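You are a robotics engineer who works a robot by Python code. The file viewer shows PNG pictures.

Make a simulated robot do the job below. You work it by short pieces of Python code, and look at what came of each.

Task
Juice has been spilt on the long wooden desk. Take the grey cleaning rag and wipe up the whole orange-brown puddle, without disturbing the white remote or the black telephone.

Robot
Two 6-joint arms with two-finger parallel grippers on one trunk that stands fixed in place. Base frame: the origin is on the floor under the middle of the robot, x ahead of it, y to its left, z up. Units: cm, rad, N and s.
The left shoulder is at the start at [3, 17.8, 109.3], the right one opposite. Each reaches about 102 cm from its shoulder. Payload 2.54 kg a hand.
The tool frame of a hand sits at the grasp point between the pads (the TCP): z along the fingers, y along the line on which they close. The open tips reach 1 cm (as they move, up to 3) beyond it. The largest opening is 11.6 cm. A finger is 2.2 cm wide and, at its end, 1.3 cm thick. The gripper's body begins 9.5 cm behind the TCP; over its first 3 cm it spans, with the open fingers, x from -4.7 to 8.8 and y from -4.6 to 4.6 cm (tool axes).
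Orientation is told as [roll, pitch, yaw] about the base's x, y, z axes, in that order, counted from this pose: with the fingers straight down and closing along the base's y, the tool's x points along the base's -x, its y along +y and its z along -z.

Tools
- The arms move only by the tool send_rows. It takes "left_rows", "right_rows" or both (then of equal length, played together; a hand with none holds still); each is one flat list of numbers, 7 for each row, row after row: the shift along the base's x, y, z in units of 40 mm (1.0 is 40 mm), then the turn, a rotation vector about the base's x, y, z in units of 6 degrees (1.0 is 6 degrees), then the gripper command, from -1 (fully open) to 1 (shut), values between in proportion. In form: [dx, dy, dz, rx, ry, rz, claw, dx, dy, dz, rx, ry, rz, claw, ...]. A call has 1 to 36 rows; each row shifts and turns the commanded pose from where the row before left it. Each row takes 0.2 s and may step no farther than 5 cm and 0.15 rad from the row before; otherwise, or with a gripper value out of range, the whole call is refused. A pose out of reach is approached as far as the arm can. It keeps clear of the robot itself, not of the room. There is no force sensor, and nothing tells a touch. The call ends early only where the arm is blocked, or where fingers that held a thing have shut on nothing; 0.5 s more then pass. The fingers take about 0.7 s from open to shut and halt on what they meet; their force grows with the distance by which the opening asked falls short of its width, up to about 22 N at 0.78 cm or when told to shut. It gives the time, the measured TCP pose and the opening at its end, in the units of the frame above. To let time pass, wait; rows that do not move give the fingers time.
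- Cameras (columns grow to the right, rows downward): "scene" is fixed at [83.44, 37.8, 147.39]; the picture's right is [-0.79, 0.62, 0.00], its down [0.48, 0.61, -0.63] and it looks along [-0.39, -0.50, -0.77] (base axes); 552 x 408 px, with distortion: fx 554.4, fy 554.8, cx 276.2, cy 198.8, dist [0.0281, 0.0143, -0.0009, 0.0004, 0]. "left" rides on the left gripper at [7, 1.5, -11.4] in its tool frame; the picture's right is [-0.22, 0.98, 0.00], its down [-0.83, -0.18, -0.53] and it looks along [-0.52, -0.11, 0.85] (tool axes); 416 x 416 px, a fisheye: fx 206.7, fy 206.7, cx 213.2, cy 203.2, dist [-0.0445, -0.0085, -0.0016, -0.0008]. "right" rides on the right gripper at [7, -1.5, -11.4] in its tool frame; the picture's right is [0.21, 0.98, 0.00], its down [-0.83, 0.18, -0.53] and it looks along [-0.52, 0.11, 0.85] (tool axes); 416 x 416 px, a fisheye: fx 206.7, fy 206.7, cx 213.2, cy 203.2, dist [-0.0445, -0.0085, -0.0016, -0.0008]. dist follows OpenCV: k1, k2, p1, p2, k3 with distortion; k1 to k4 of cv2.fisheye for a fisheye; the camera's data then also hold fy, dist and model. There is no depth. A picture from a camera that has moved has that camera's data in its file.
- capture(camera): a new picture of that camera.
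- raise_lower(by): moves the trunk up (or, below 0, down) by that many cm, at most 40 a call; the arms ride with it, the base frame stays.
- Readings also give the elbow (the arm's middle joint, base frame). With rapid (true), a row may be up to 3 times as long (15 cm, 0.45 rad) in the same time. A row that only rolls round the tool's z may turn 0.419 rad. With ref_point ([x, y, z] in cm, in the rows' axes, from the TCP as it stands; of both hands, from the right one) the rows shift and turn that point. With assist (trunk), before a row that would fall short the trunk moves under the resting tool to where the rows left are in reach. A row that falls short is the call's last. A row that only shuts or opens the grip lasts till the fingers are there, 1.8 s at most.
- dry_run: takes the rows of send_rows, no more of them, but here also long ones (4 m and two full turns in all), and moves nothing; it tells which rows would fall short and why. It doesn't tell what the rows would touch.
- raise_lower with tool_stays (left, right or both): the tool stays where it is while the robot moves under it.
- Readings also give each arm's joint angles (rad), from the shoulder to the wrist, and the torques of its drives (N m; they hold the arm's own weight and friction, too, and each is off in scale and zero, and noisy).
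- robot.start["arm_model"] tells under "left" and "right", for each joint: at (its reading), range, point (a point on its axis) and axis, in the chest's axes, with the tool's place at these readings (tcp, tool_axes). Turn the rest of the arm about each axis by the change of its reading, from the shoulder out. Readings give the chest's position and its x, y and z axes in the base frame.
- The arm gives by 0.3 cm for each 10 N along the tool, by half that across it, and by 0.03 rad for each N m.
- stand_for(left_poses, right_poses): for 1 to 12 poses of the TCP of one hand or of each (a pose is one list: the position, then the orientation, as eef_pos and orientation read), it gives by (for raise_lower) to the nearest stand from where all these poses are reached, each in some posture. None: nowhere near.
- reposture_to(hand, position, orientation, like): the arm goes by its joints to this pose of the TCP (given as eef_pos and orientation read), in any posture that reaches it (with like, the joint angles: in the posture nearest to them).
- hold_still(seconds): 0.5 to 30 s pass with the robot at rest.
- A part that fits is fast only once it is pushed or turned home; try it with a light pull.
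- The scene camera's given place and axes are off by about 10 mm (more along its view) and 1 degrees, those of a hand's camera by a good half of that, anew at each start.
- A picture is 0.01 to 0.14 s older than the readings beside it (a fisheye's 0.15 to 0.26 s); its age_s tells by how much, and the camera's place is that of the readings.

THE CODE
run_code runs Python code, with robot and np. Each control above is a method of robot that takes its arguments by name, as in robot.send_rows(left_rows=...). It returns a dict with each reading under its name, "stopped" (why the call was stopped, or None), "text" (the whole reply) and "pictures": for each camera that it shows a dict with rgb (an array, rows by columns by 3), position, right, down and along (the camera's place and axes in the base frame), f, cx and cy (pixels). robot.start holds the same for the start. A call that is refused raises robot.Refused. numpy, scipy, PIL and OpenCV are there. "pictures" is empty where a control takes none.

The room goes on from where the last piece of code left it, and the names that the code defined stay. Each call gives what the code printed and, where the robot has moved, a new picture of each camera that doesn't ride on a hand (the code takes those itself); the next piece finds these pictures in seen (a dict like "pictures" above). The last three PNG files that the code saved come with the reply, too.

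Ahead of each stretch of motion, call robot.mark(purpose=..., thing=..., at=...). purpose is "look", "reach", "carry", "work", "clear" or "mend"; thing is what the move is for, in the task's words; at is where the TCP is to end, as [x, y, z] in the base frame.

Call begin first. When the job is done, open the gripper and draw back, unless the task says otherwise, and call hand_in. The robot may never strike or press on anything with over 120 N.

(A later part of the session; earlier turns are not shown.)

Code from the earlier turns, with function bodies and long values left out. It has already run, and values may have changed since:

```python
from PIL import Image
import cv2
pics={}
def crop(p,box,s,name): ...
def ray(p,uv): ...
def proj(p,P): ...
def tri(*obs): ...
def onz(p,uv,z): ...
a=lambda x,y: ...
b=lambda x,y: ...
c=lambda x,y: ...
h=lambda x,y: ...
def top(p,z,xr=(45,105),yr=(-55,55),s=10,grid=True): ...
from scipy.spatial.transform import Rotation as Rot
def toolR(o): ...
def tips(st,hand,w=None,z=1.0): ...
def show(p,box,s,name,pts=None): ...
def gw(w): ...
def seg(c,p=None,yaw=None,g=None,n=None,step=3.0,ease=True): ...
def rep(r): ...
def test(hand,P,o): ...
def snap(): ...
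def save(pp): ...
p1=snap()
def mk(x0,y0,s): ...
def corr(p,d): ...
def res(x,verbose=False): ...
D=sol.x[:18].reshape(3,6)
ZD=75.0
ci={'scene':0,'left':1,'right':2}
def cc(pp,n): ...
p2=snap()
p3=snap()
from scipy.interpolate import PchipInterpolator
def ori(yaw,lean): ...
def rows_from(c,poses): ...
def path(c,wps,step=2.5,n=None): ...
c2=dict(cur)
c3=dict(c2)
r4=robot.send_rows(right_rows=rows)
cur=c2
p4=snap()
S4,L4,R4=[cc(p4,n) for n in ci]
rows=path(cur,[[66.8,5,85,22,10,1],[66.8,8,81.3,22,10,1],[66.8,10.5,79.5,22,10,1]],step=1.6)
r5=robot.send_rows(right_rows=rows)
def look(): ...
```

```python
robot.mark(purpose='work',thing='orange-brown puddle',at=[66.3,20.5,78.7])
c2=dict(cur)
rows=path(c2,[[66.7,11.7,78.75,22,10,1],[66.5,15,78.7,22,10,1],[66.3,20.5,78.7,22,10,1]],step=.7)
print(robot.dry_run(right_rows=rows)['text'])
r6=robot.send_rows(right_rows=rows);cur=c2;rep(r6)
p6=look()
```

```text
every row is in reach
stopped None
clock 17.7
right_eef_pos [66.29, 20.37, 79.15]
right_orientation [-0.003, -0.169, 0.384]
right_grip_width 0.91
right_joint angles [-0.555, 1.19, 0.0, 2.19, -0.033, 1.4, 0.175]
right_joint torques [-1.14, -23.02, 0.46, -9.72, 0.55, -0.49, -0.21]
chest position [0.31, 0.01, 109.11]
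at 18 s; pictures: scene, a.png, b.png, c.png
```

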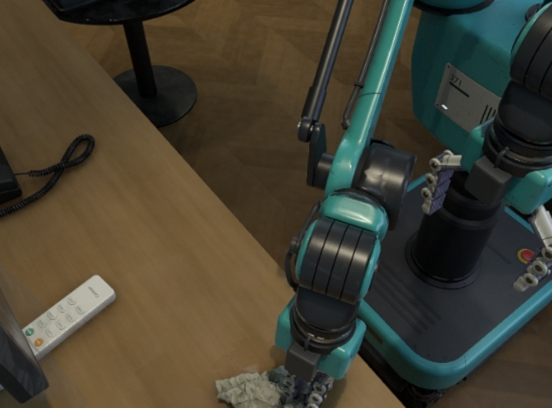

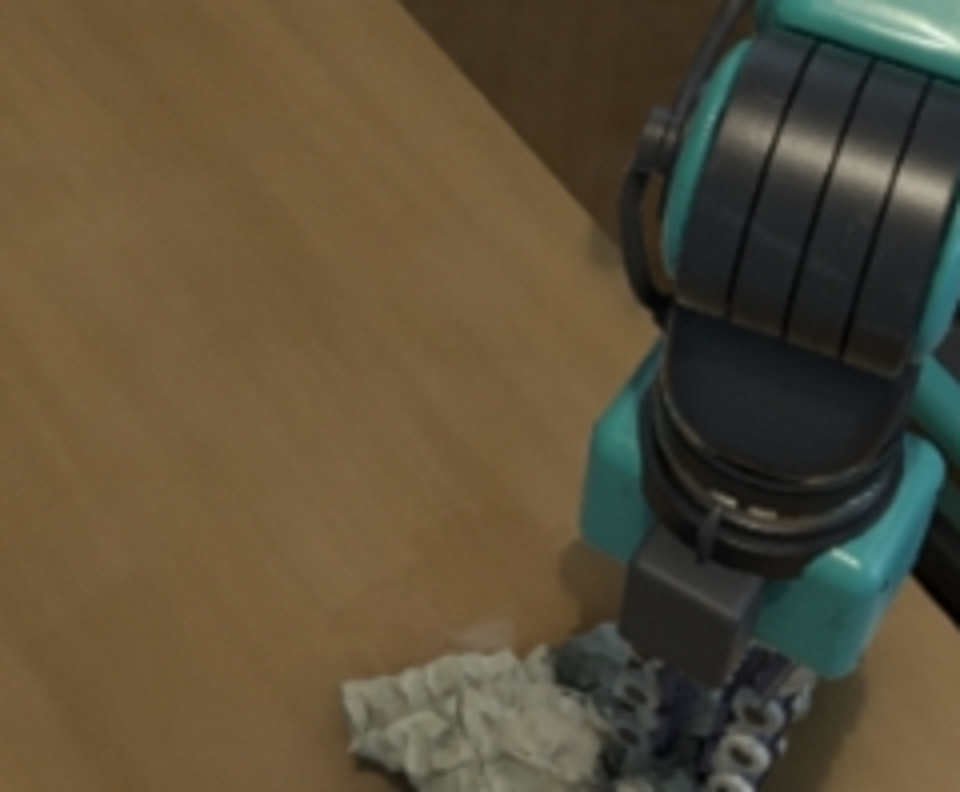

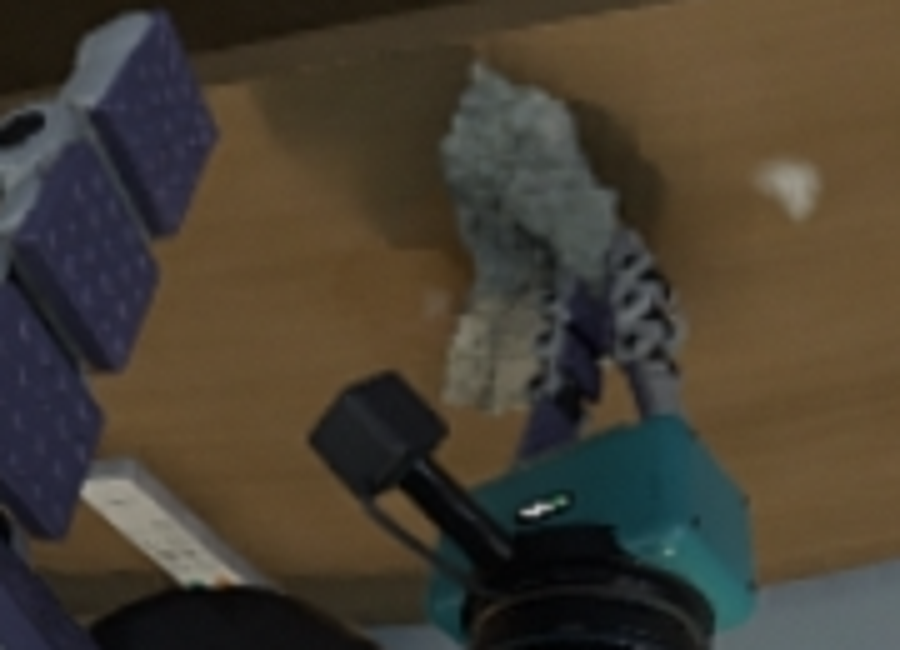

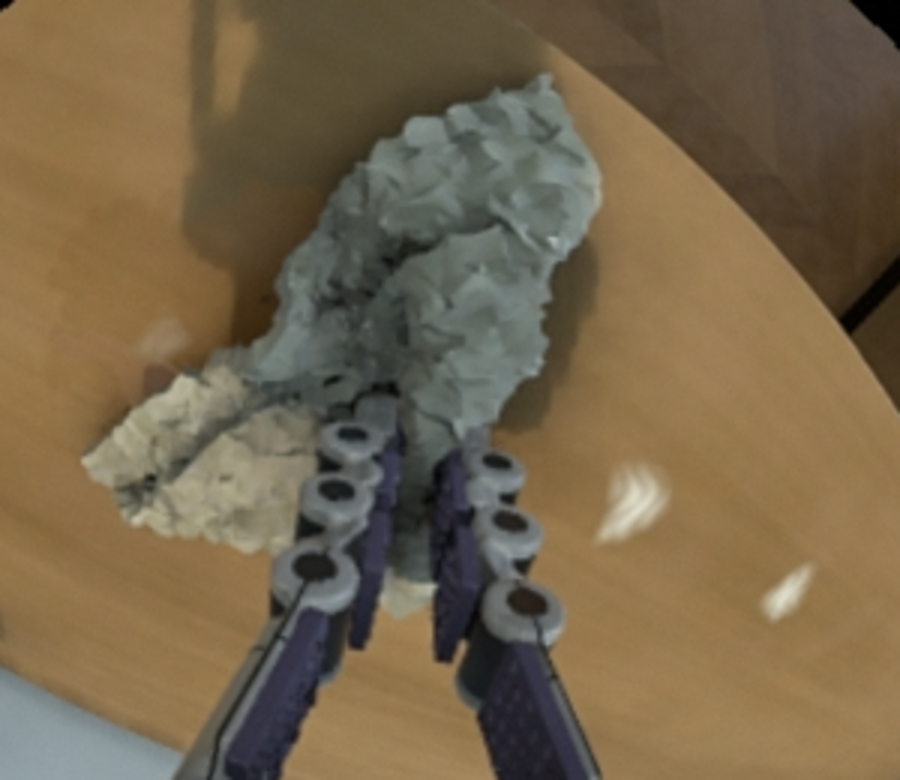

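```python
def avg(n,k=6):
    ps=[robot.capture(camera=n)['pictures'][n] for _ in range(k)]
    q=dict(ps[-1]);q['rgb']=np.mean([p['rgb'].astype(np.float32) for p in ps],0);return corr(q,D[ci[n]])
def grid(im,xr,yr,s):
    im=np.ascontiguousarray(im)
    for x in range(int(np.ceil(xr[0]/5))*5,xr[1]+1,5):
        cv2.putText(im,str(x),(2,int((xr[1]-x)*s)),0,.4,(255,255,0))
        for y in range(int(np.ceil(yr[0]/5))*5,yr[1]+1,5):
            cv2.circle(im,(int((yr[1]-y)*s),int((xr[1]-x)*s)),1,(0,255,255),-1);cv2.putText(im,str(y),(int((yr[1]-y)*s)-5,12),0,.4,(255,255,0))
    return im
XR,YR,SS=(55,80),(-2,30),16
def enh(p):
    t=top(p,ZD,XR,YR,SS,False).astype(np.float32)
    m=np.median(t[:100,-90:].reshape(-1,3),0)
    return np.vstack([grid(np.clip(t,0,255).astype(np.uint8),XR,YR,SS),grid(np.clip(128+(t/m-1)*500,0,255).astype(np.uint8),XR,YR,SS)])
def maps():
    A=[avg(n) for n in ci];Image.fromarray(np.hstack([enh(p) for p in A])).save('m.png');return A
A6=maps()
```

```text
at 18 s; pictures: m.png
```

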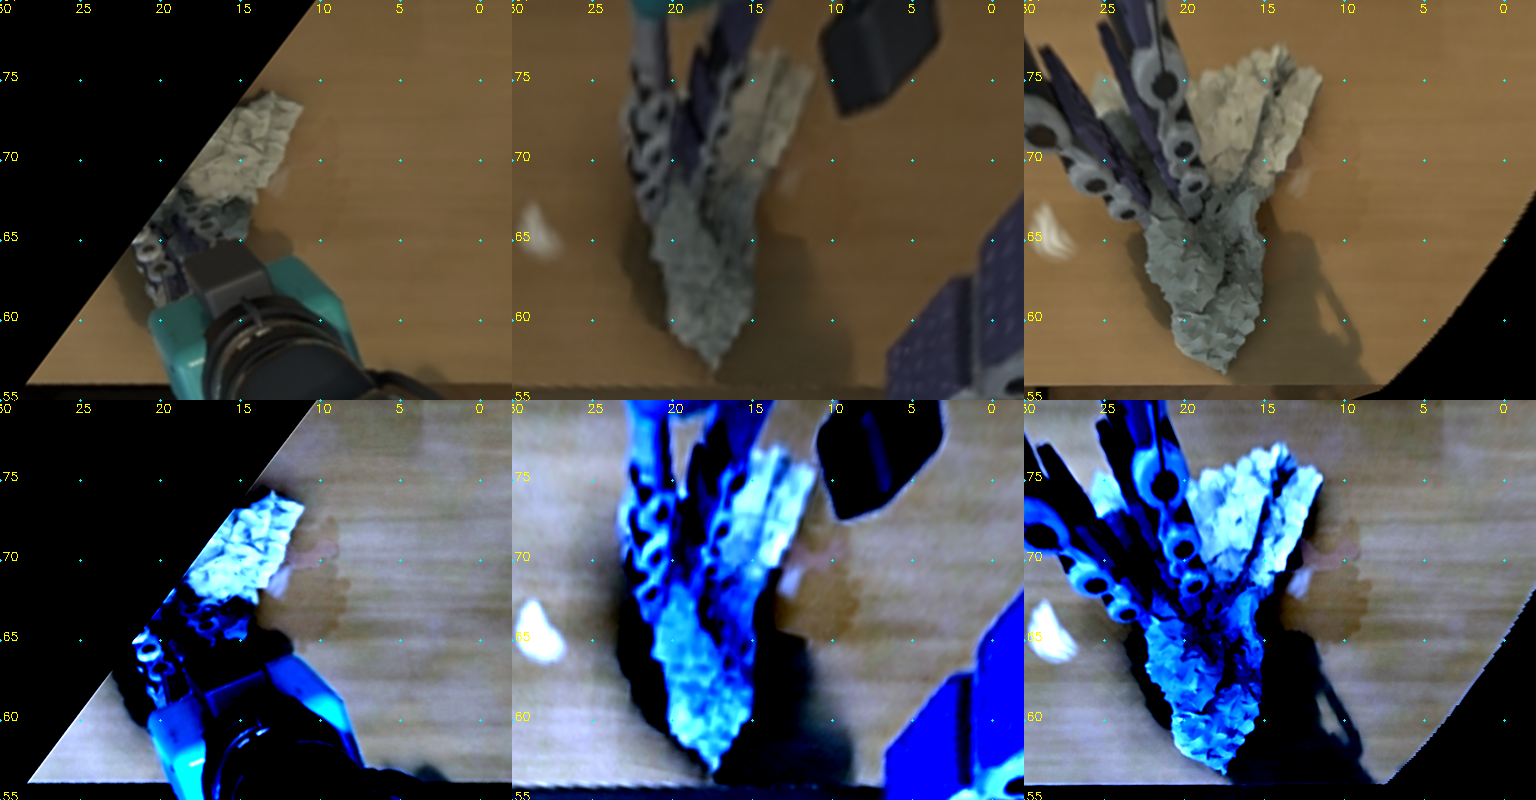

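```python
robot.mark(purpose='work',thing='orange-brown puddle',at=[68,2.5,78.4])
c2=dict(cur)
rows=path(c2,[[67,22,78.6,22,10,1],[68.3,22,78.6,22,10,1],[69,20,78.55,22,10,1],[69.3,12,78.4,22,10,1],[69,7,78.4,22,10,1],[68,2.5,78.4,22,10,1]],step=.9)
print(len(rows)//7,robot.dry_run(right_rows=rows)['text'])
r7=robot.send_rows(right_rows=rows);cur=c2;rep(r7)
p7=look();A7=maps()
```

```text
27 every row is in reach
stopped None
clock 23.5
right_eef_pos [67.96, 2.7, 78.73]
right_orientation [0.004, -0.175, 0.384]
right_grip_width 0.91
right_joint angles [-0.3, 1.058, 0.0, 2.372, 0.019, 1.395, -0.087]
right_joint torques [1.85, -20.82, 0.44, -7.52, -0.43, 0.45, -0.26]
chest position [0.29, 0.01, 109.11]
at 24 s; pictures: scene, b.png, c.png, m.png
```

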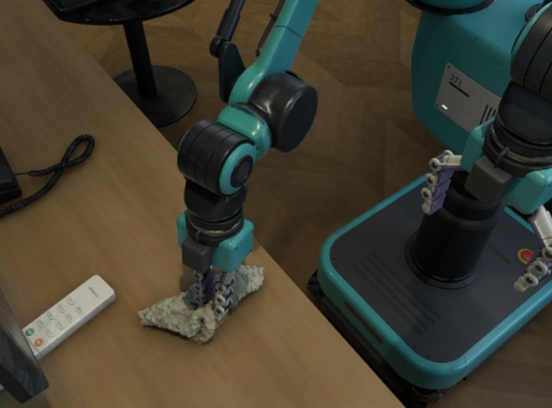

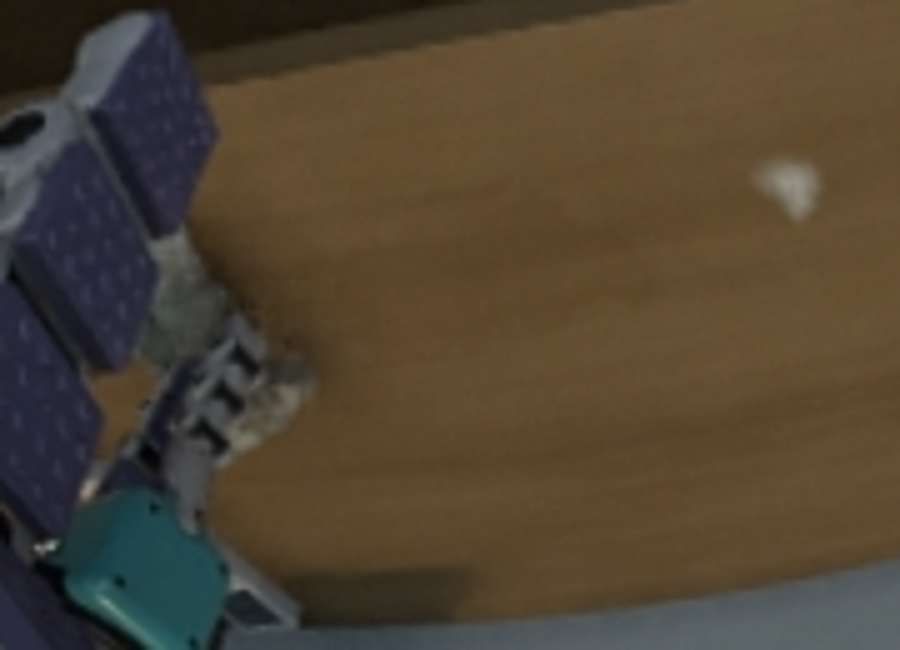

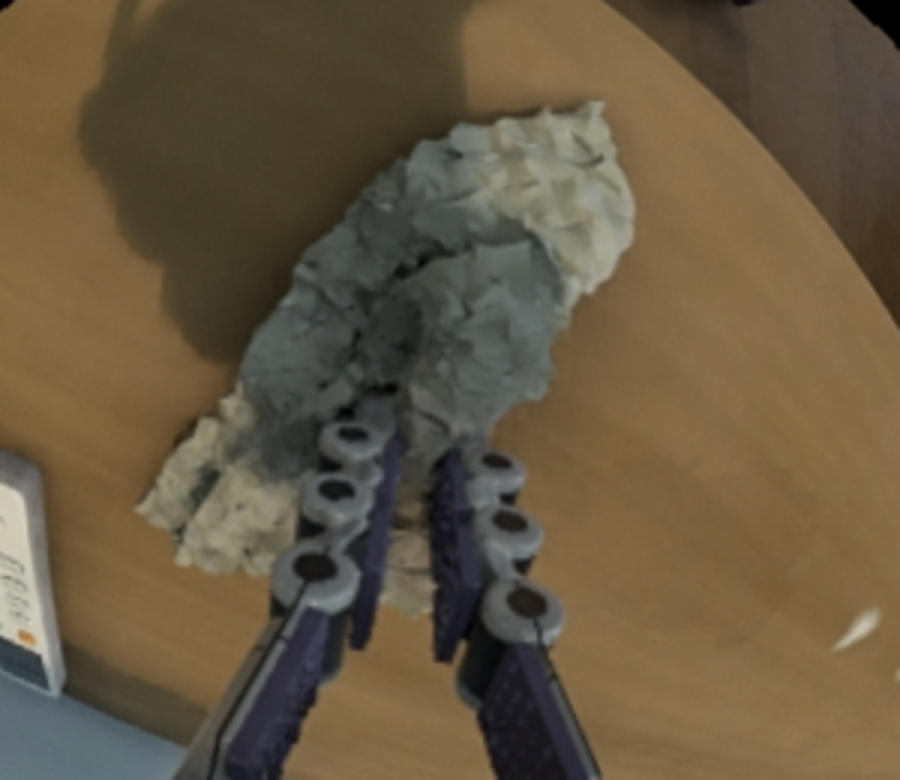

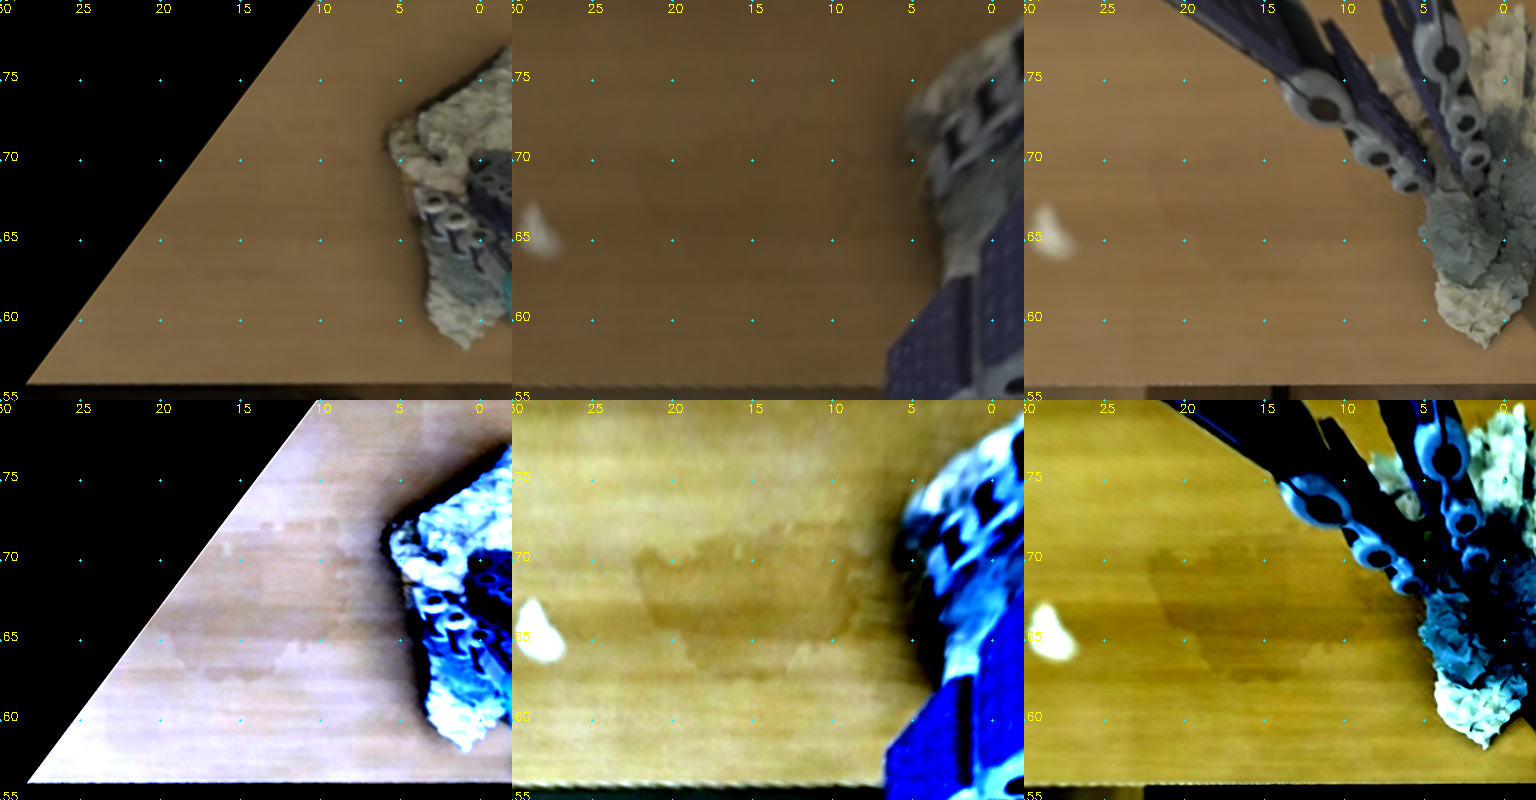

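```python
B=[]
for n in ['scene','left']:
    q=dict(pics[n]);q['rgb']=np.mean([pp[n]['rgb'].astype(np.float32) for pp in (pics,p1,p2,p3)],0);B.append(corr(q,D[ci[n]]))
def ratio(A,Bb):
    o=[]
    for pa,pb in zip(A[:2],Bb[:2]):
        pb=dict(pa,rgb=pb['rgb'])
        ta=top(pa,ZD,XR,YR,SS,False)+1;tb=top(pb,ZD,XR,YR,SS,False)+1
        r=cv2.GaussianBlur(ta/tb,(0,0),2);r/=np.median(r[320:360,130:330].reshape(-1,3),0);o.append(r)
    return o
def vis(rs): return np.hstack([grid(np.clip(128+(r-1)*1200,0,255).astype(np.uint8),XR,YR,SS) for r in rs])
Image.fromarray(np.vstack([vis(ratio(A6,B)),vis(ratio(A7,B))])).save('m.png')
show(dict(A7[0],rgb=A7[0]['rgb'].astype(np.uint8)),(130,250,340,408),5,'a.png')
```

```text
at 24 s; pictures: m.png, a.png
```

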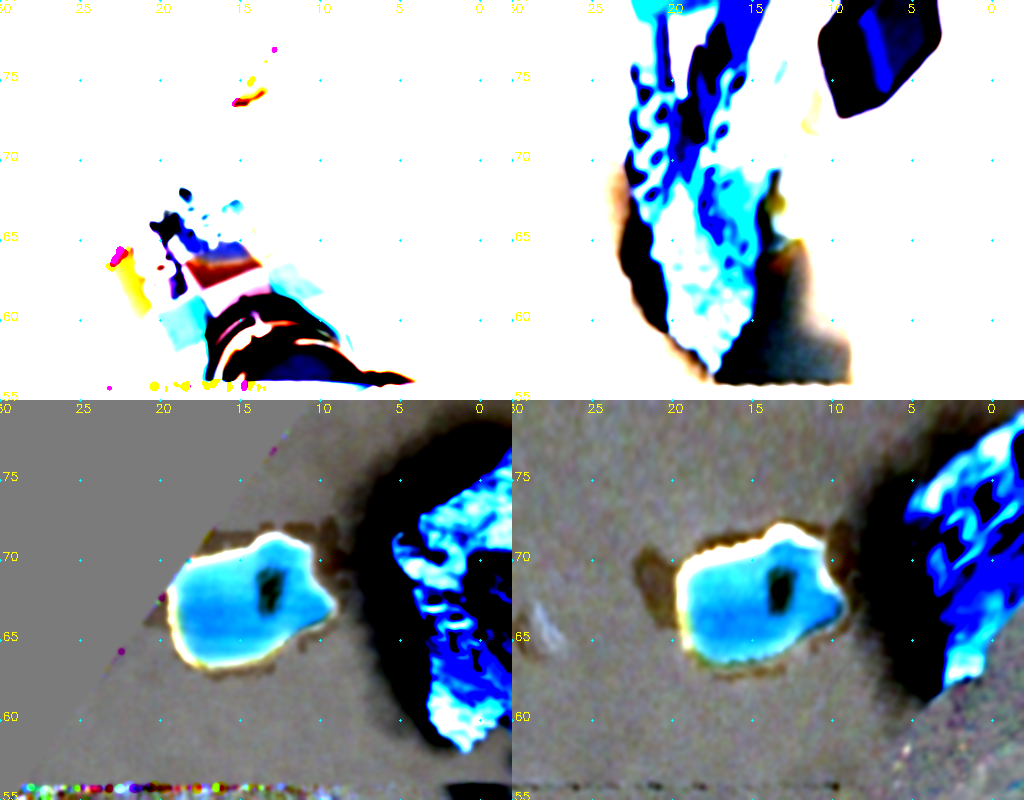

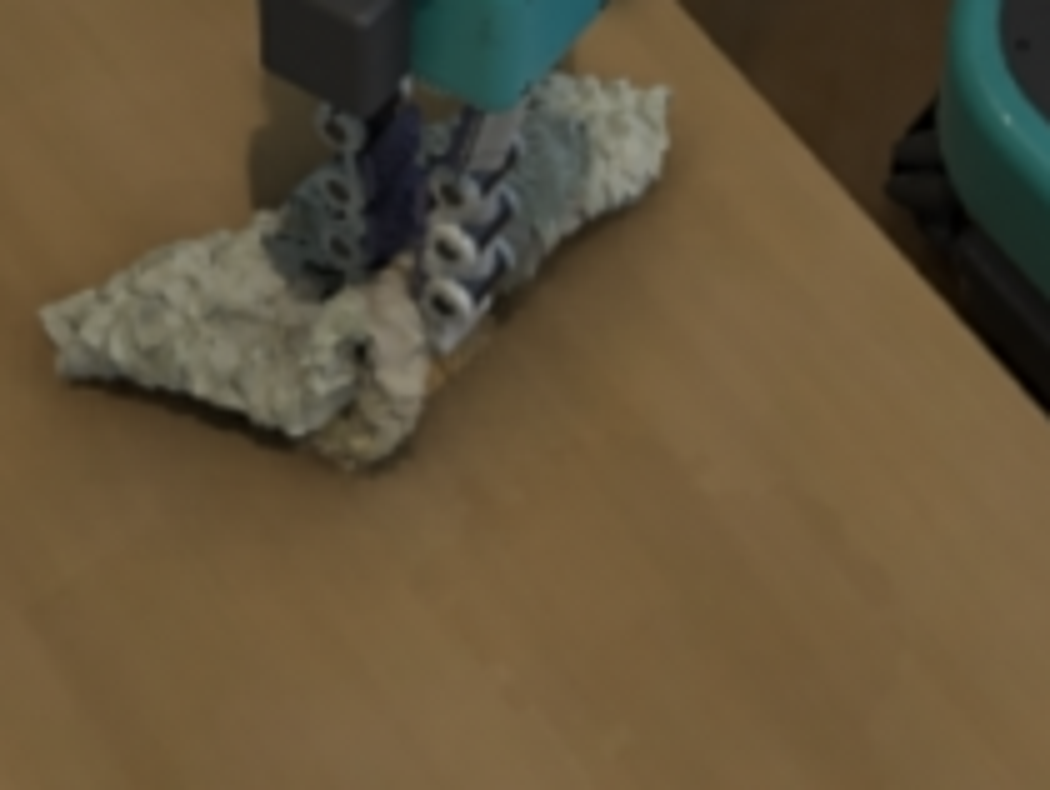

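```python
c2=dict(cur)
ra_=path(c2,[[66,5,78.3,22,10,1],[64.8,10,78.2,22,10,1],[64.3,17,78.2,22,10,1],[65,21.5,78.2,22,10,1],[66.8,23.3,78.2,22,10,1],[68.8,22.6,78.2,22,10,1],[69.7,19,78.2,22,10,1],[69.7,9,78.2,22,10,1],[68.5,3,78.2,22,10,1]],n=36)
t=robot.dry_run(right_rows=ra_)['text'];print(t)
if t.startswith('every'):
    robot.mark(purpose='work',thing='orange-brown puddle',at=[68.5,3,78.2])
    r8=robot.send_rows(right_rows=ra_);cur=c2;rep(r8)
    A8=maps()
    Image.fromarray(np.vstack([vis(ratio(A7,B)),vis(ratio(A8,B)),vis(ratio(A8,A7))])).save('n.png')
```

```text
every row is in reach
stopped None
clock 31.3
right_eef_pos [68.36, 3.19, 78.62]
right_orientation [0.004, -0.176, 0.386]
right_grip_width 0.89
right_joint angles [-0.304, 1.073, 0.0, 2.356, 0.019, 1.393, -0.082]
right_joint torques [2.29, -20.38, 0.52, -6.85, -0.66, 0.8, -0.24]
chest position [0.28, 0.02, 109.11]
at 31 s; pictures: scene, m.png, n.png
```

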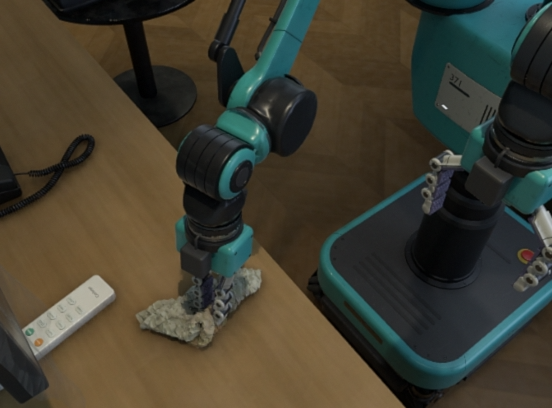

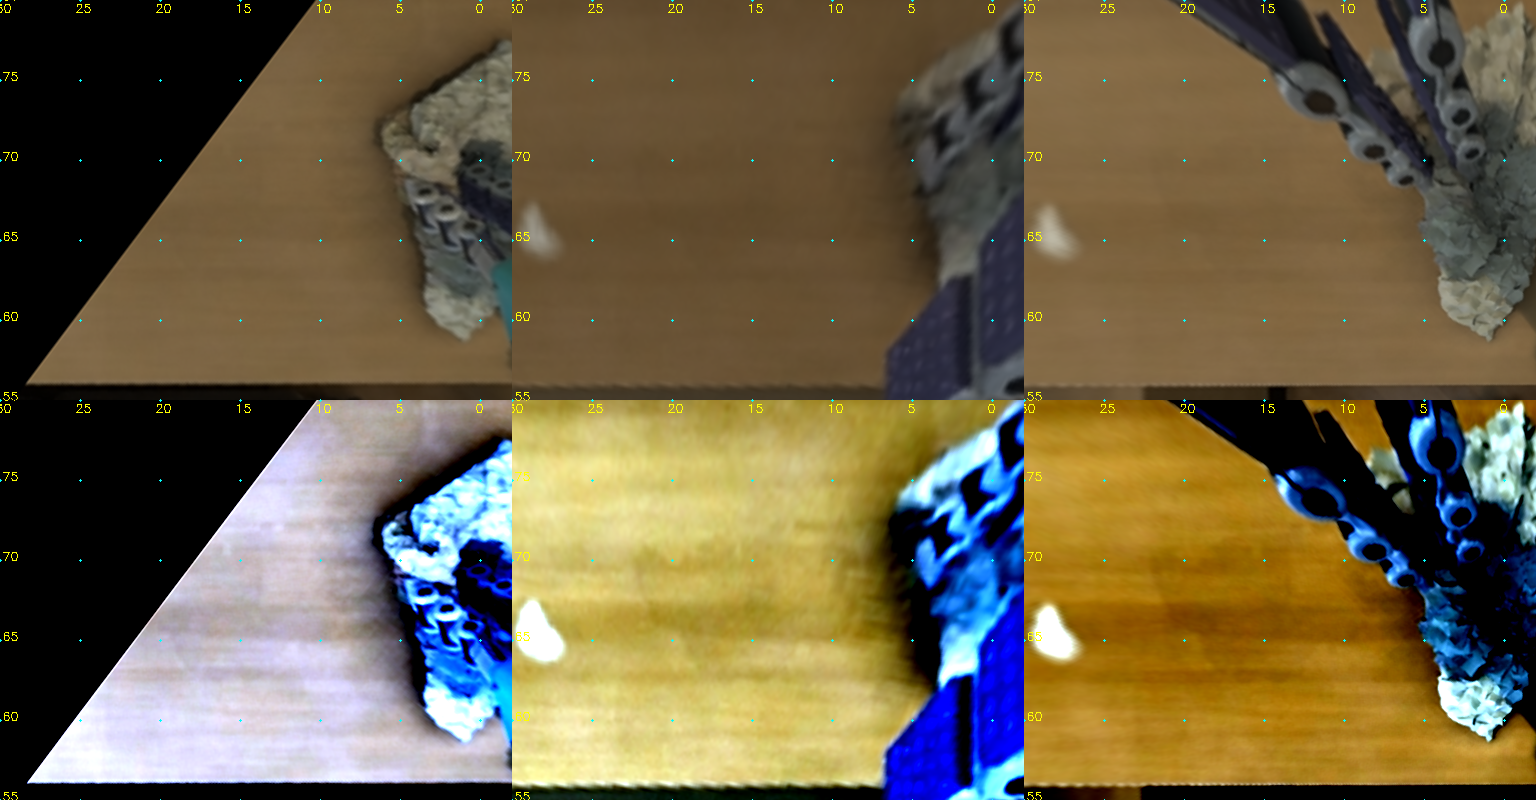

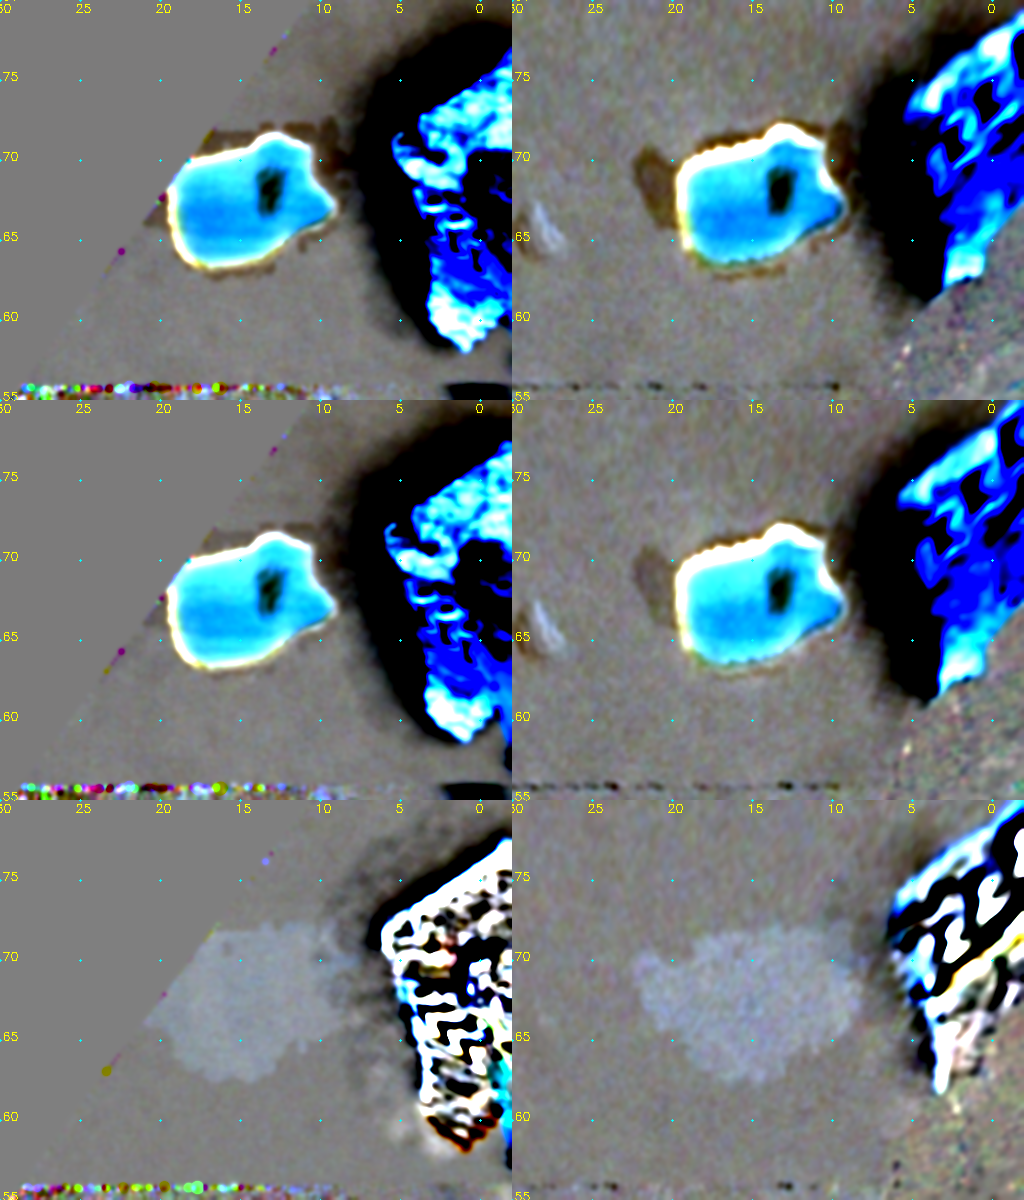

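```python
robot.mark(purpose='carry',thing='grey cleaning rag',at=[67,-18.3,79.6])
rows=path(cur,[[67,2,84,22,9,1],[65.5,-3,89.5,22,6,1],[65.8,-12,89.5,22,2,1],[66.8,-17.5,85,22,0,1],[67,-18.3,79.6,22,0,1]],step=2.5)
r9=robot.send_rows(right_rows=rows);rep(r9)
A9=maps()
Image.fromarray(np.vstack([vis(ratio(A9,B)),vis(ratio(A9,A8))])).save('n.png')
show(dict(A9[2],rgb=A9[2]['rgb'].astype(np.uint8)),(0,0,416,416),2,'a.png')
```

```text
stopped None
clock 35.0
right_eef_pos [66.89, -18.36, 79.85]
right_orientation [-0.005, -0.002, 0.386]
right_grip_width 0.9
right_joint angles [0.007, 1.025, 0.0, 2.349, -0.005, 1.564, -0.394]
right_joint torques [-0.08, -21.33, 0.42, -7.91, 0.08, 0.2, -0.21]
chest position [0.35, -0.01, 109.19]
at 35 s; pictures: scene, m.png, n.png, a.png
```

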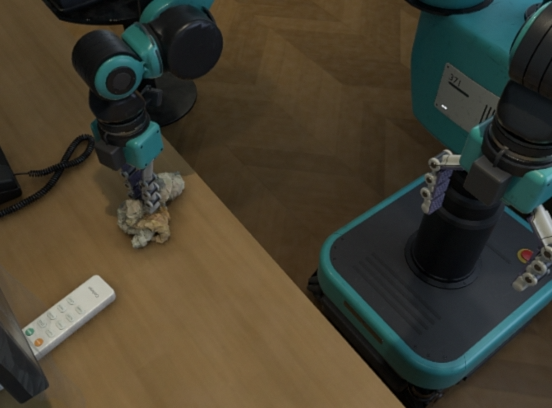

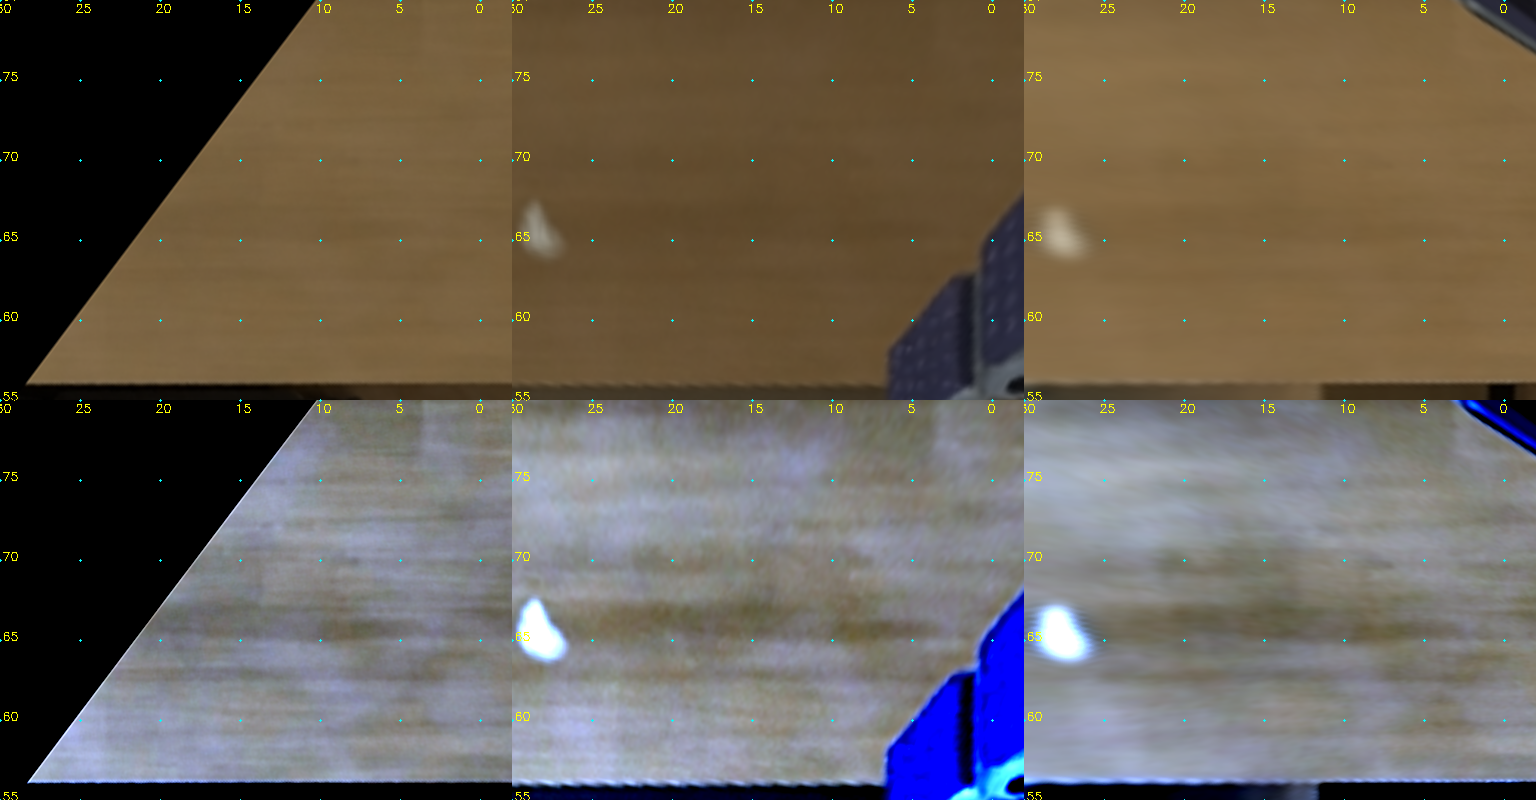

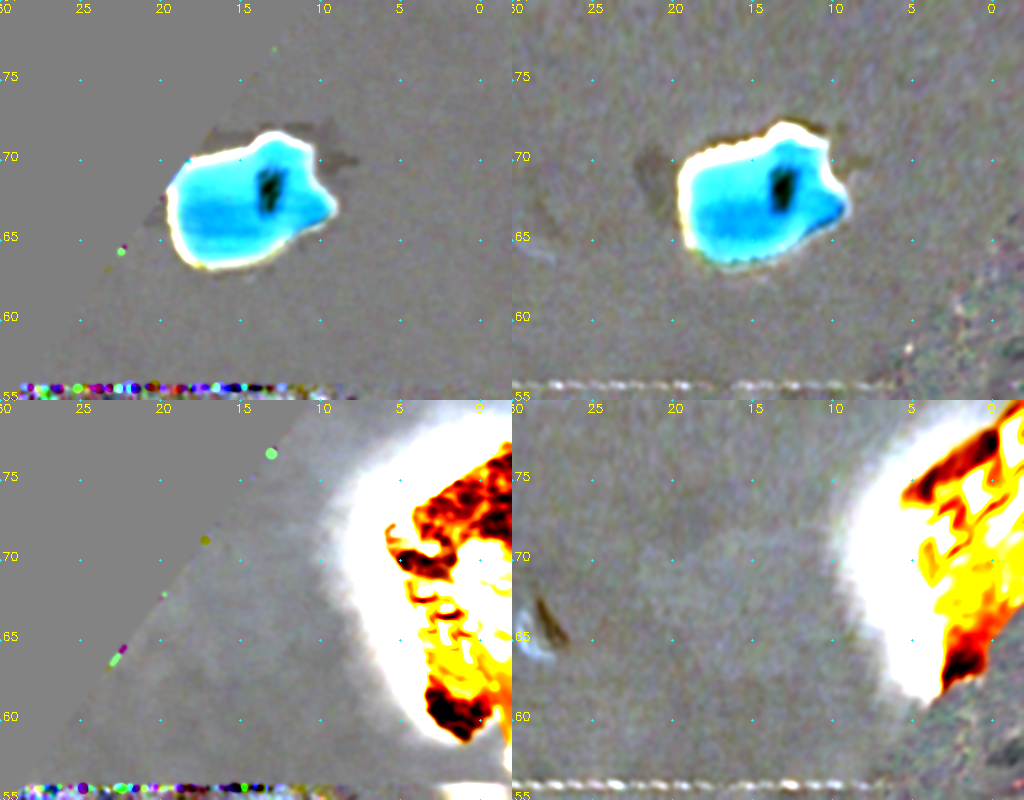

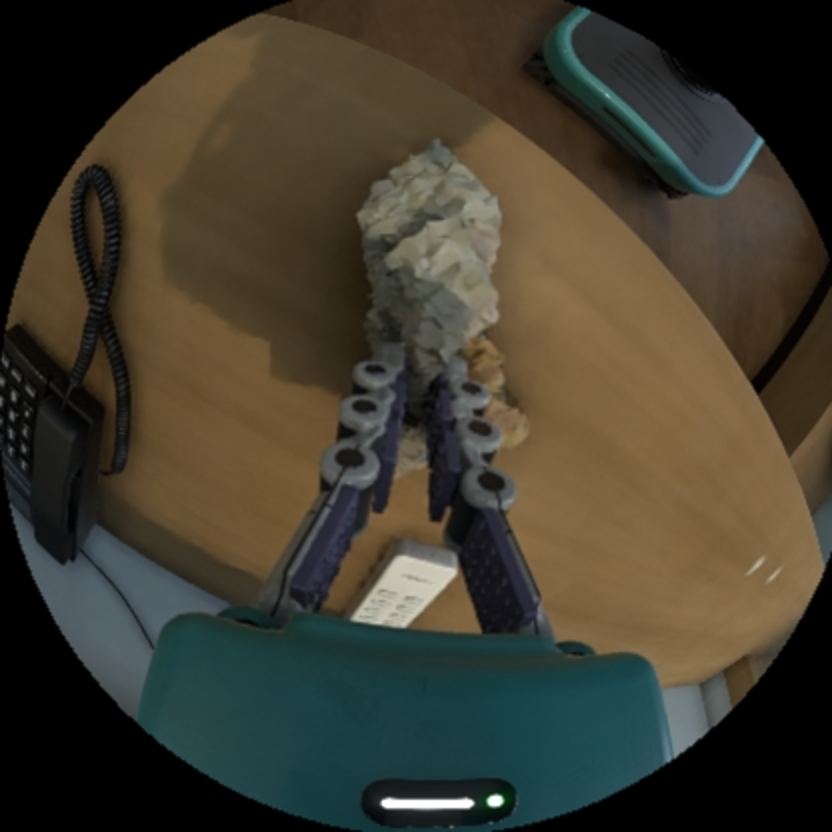

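```python
robot.mark(purpose='clear',thing='grey cleaning rag',at=[57,-18.3,96])
rows=rows_from(cur,[[67,-18.3,79.7,22,0,gw(2.5)],[67,-18.3,80.0,22,0,gw(4.5)],[67,-18.3,80.5,22,0,gw(6)],[67,-18.3,81.4,22,0,gw(7)]])
rows+=path(cur,[[66.5,-18.3,87,22,0,gw(9)],[63,-18.3,92.5,18,0,-1],[57,-18.3,96,12,0,-1]],step=3)
r10=robot.send_rows(right_rows=rows);rep(r10)
p10=snap();save(p10)
d=np.abs(p10['scene']['rgb'].astype(float)-pics['scene']['rgb'])
Image.fromarray(np.clip(d*5,0,255).astype(np.uint8)).resize((1104,816)).save('scene.png')
```

```text
stopped None
clock 37.9
right_eef_pos [56.89, -18.37, 96.11]
right_orientation [0.006, 0.0, 0.211]
right_grip_width 11.6
right_joint angles [0.012, 0.508, 0.0, 2.199, 0.005, 1.569, -0.222]
right_joint torques [0.34, -15.98, 0.57, -10.0, 0.12, 0.13, -0.25]
chest position [0.32, -0.01, 109.19]
at 38 s; pictures: scene, left.png, right.png, scene.png
```

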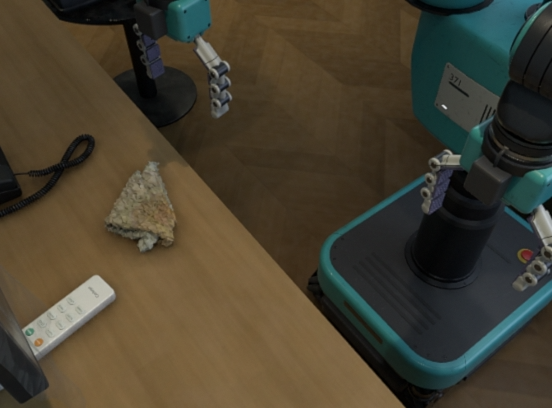

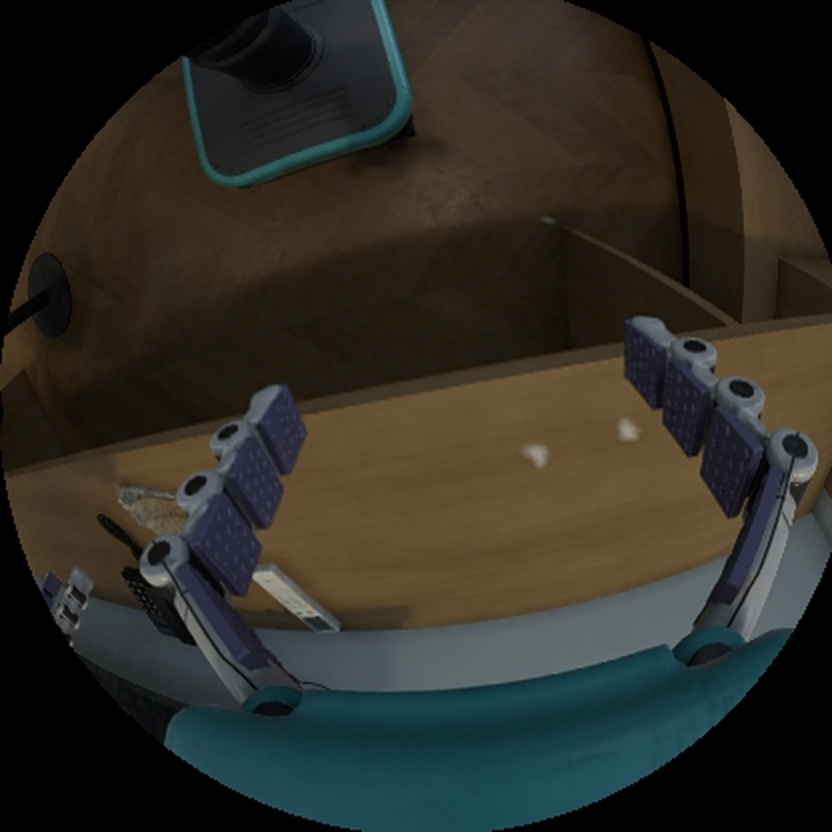

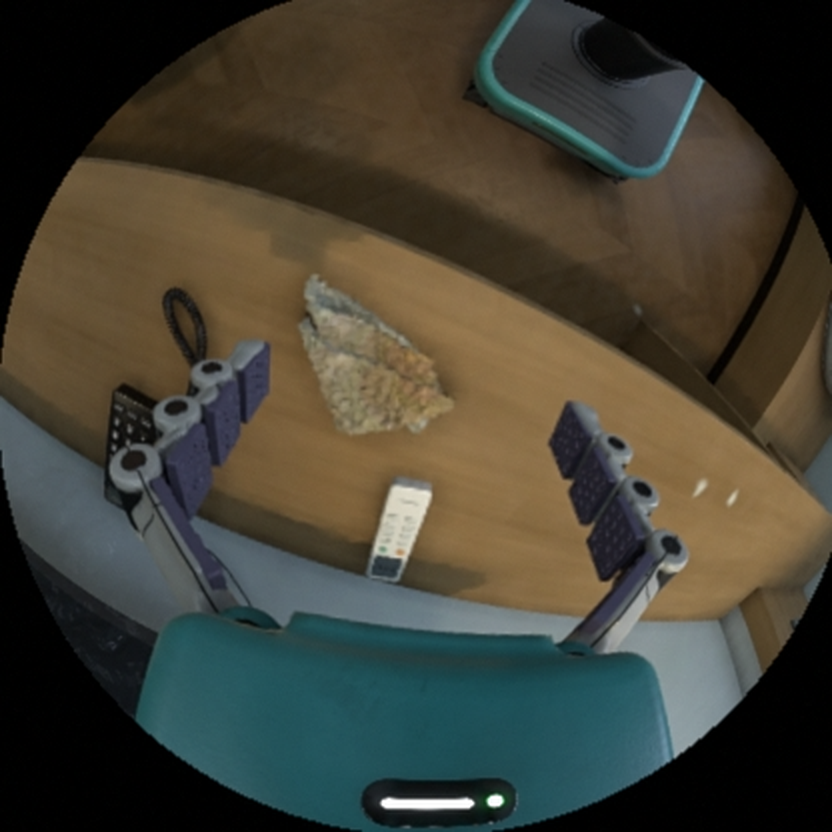

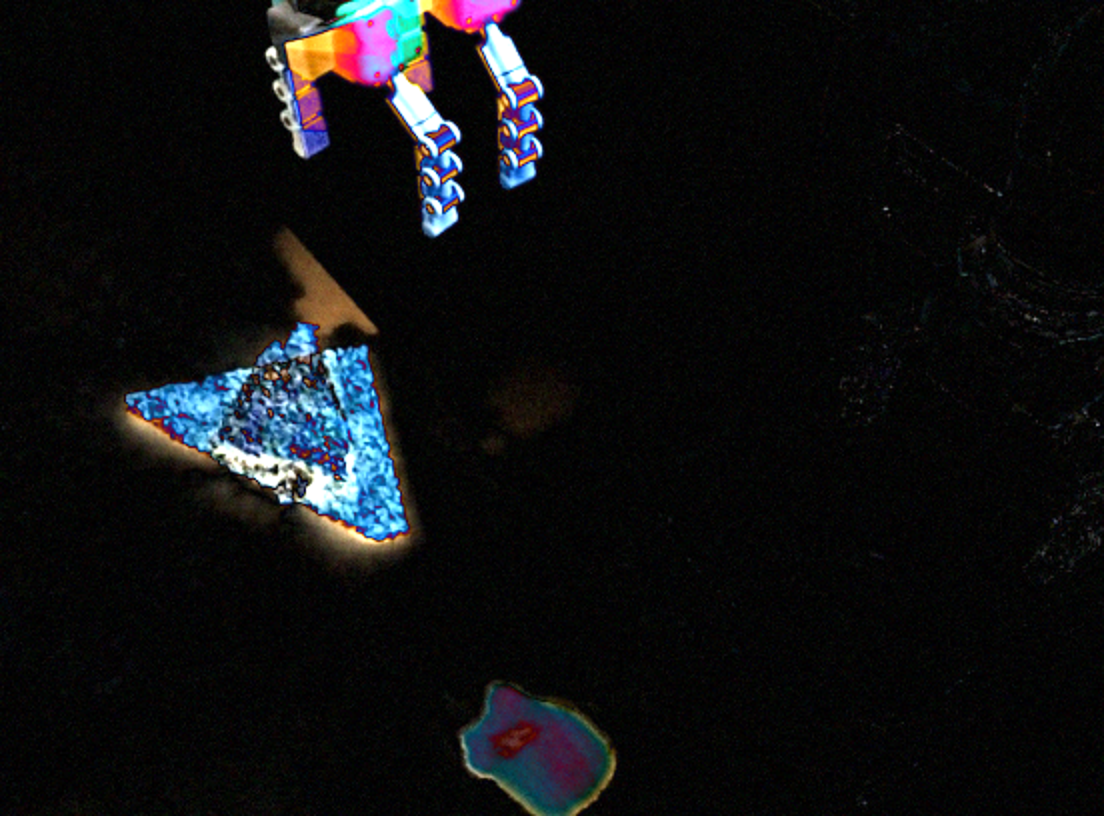

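Request:
hand_in()

```text
Handed in.
```

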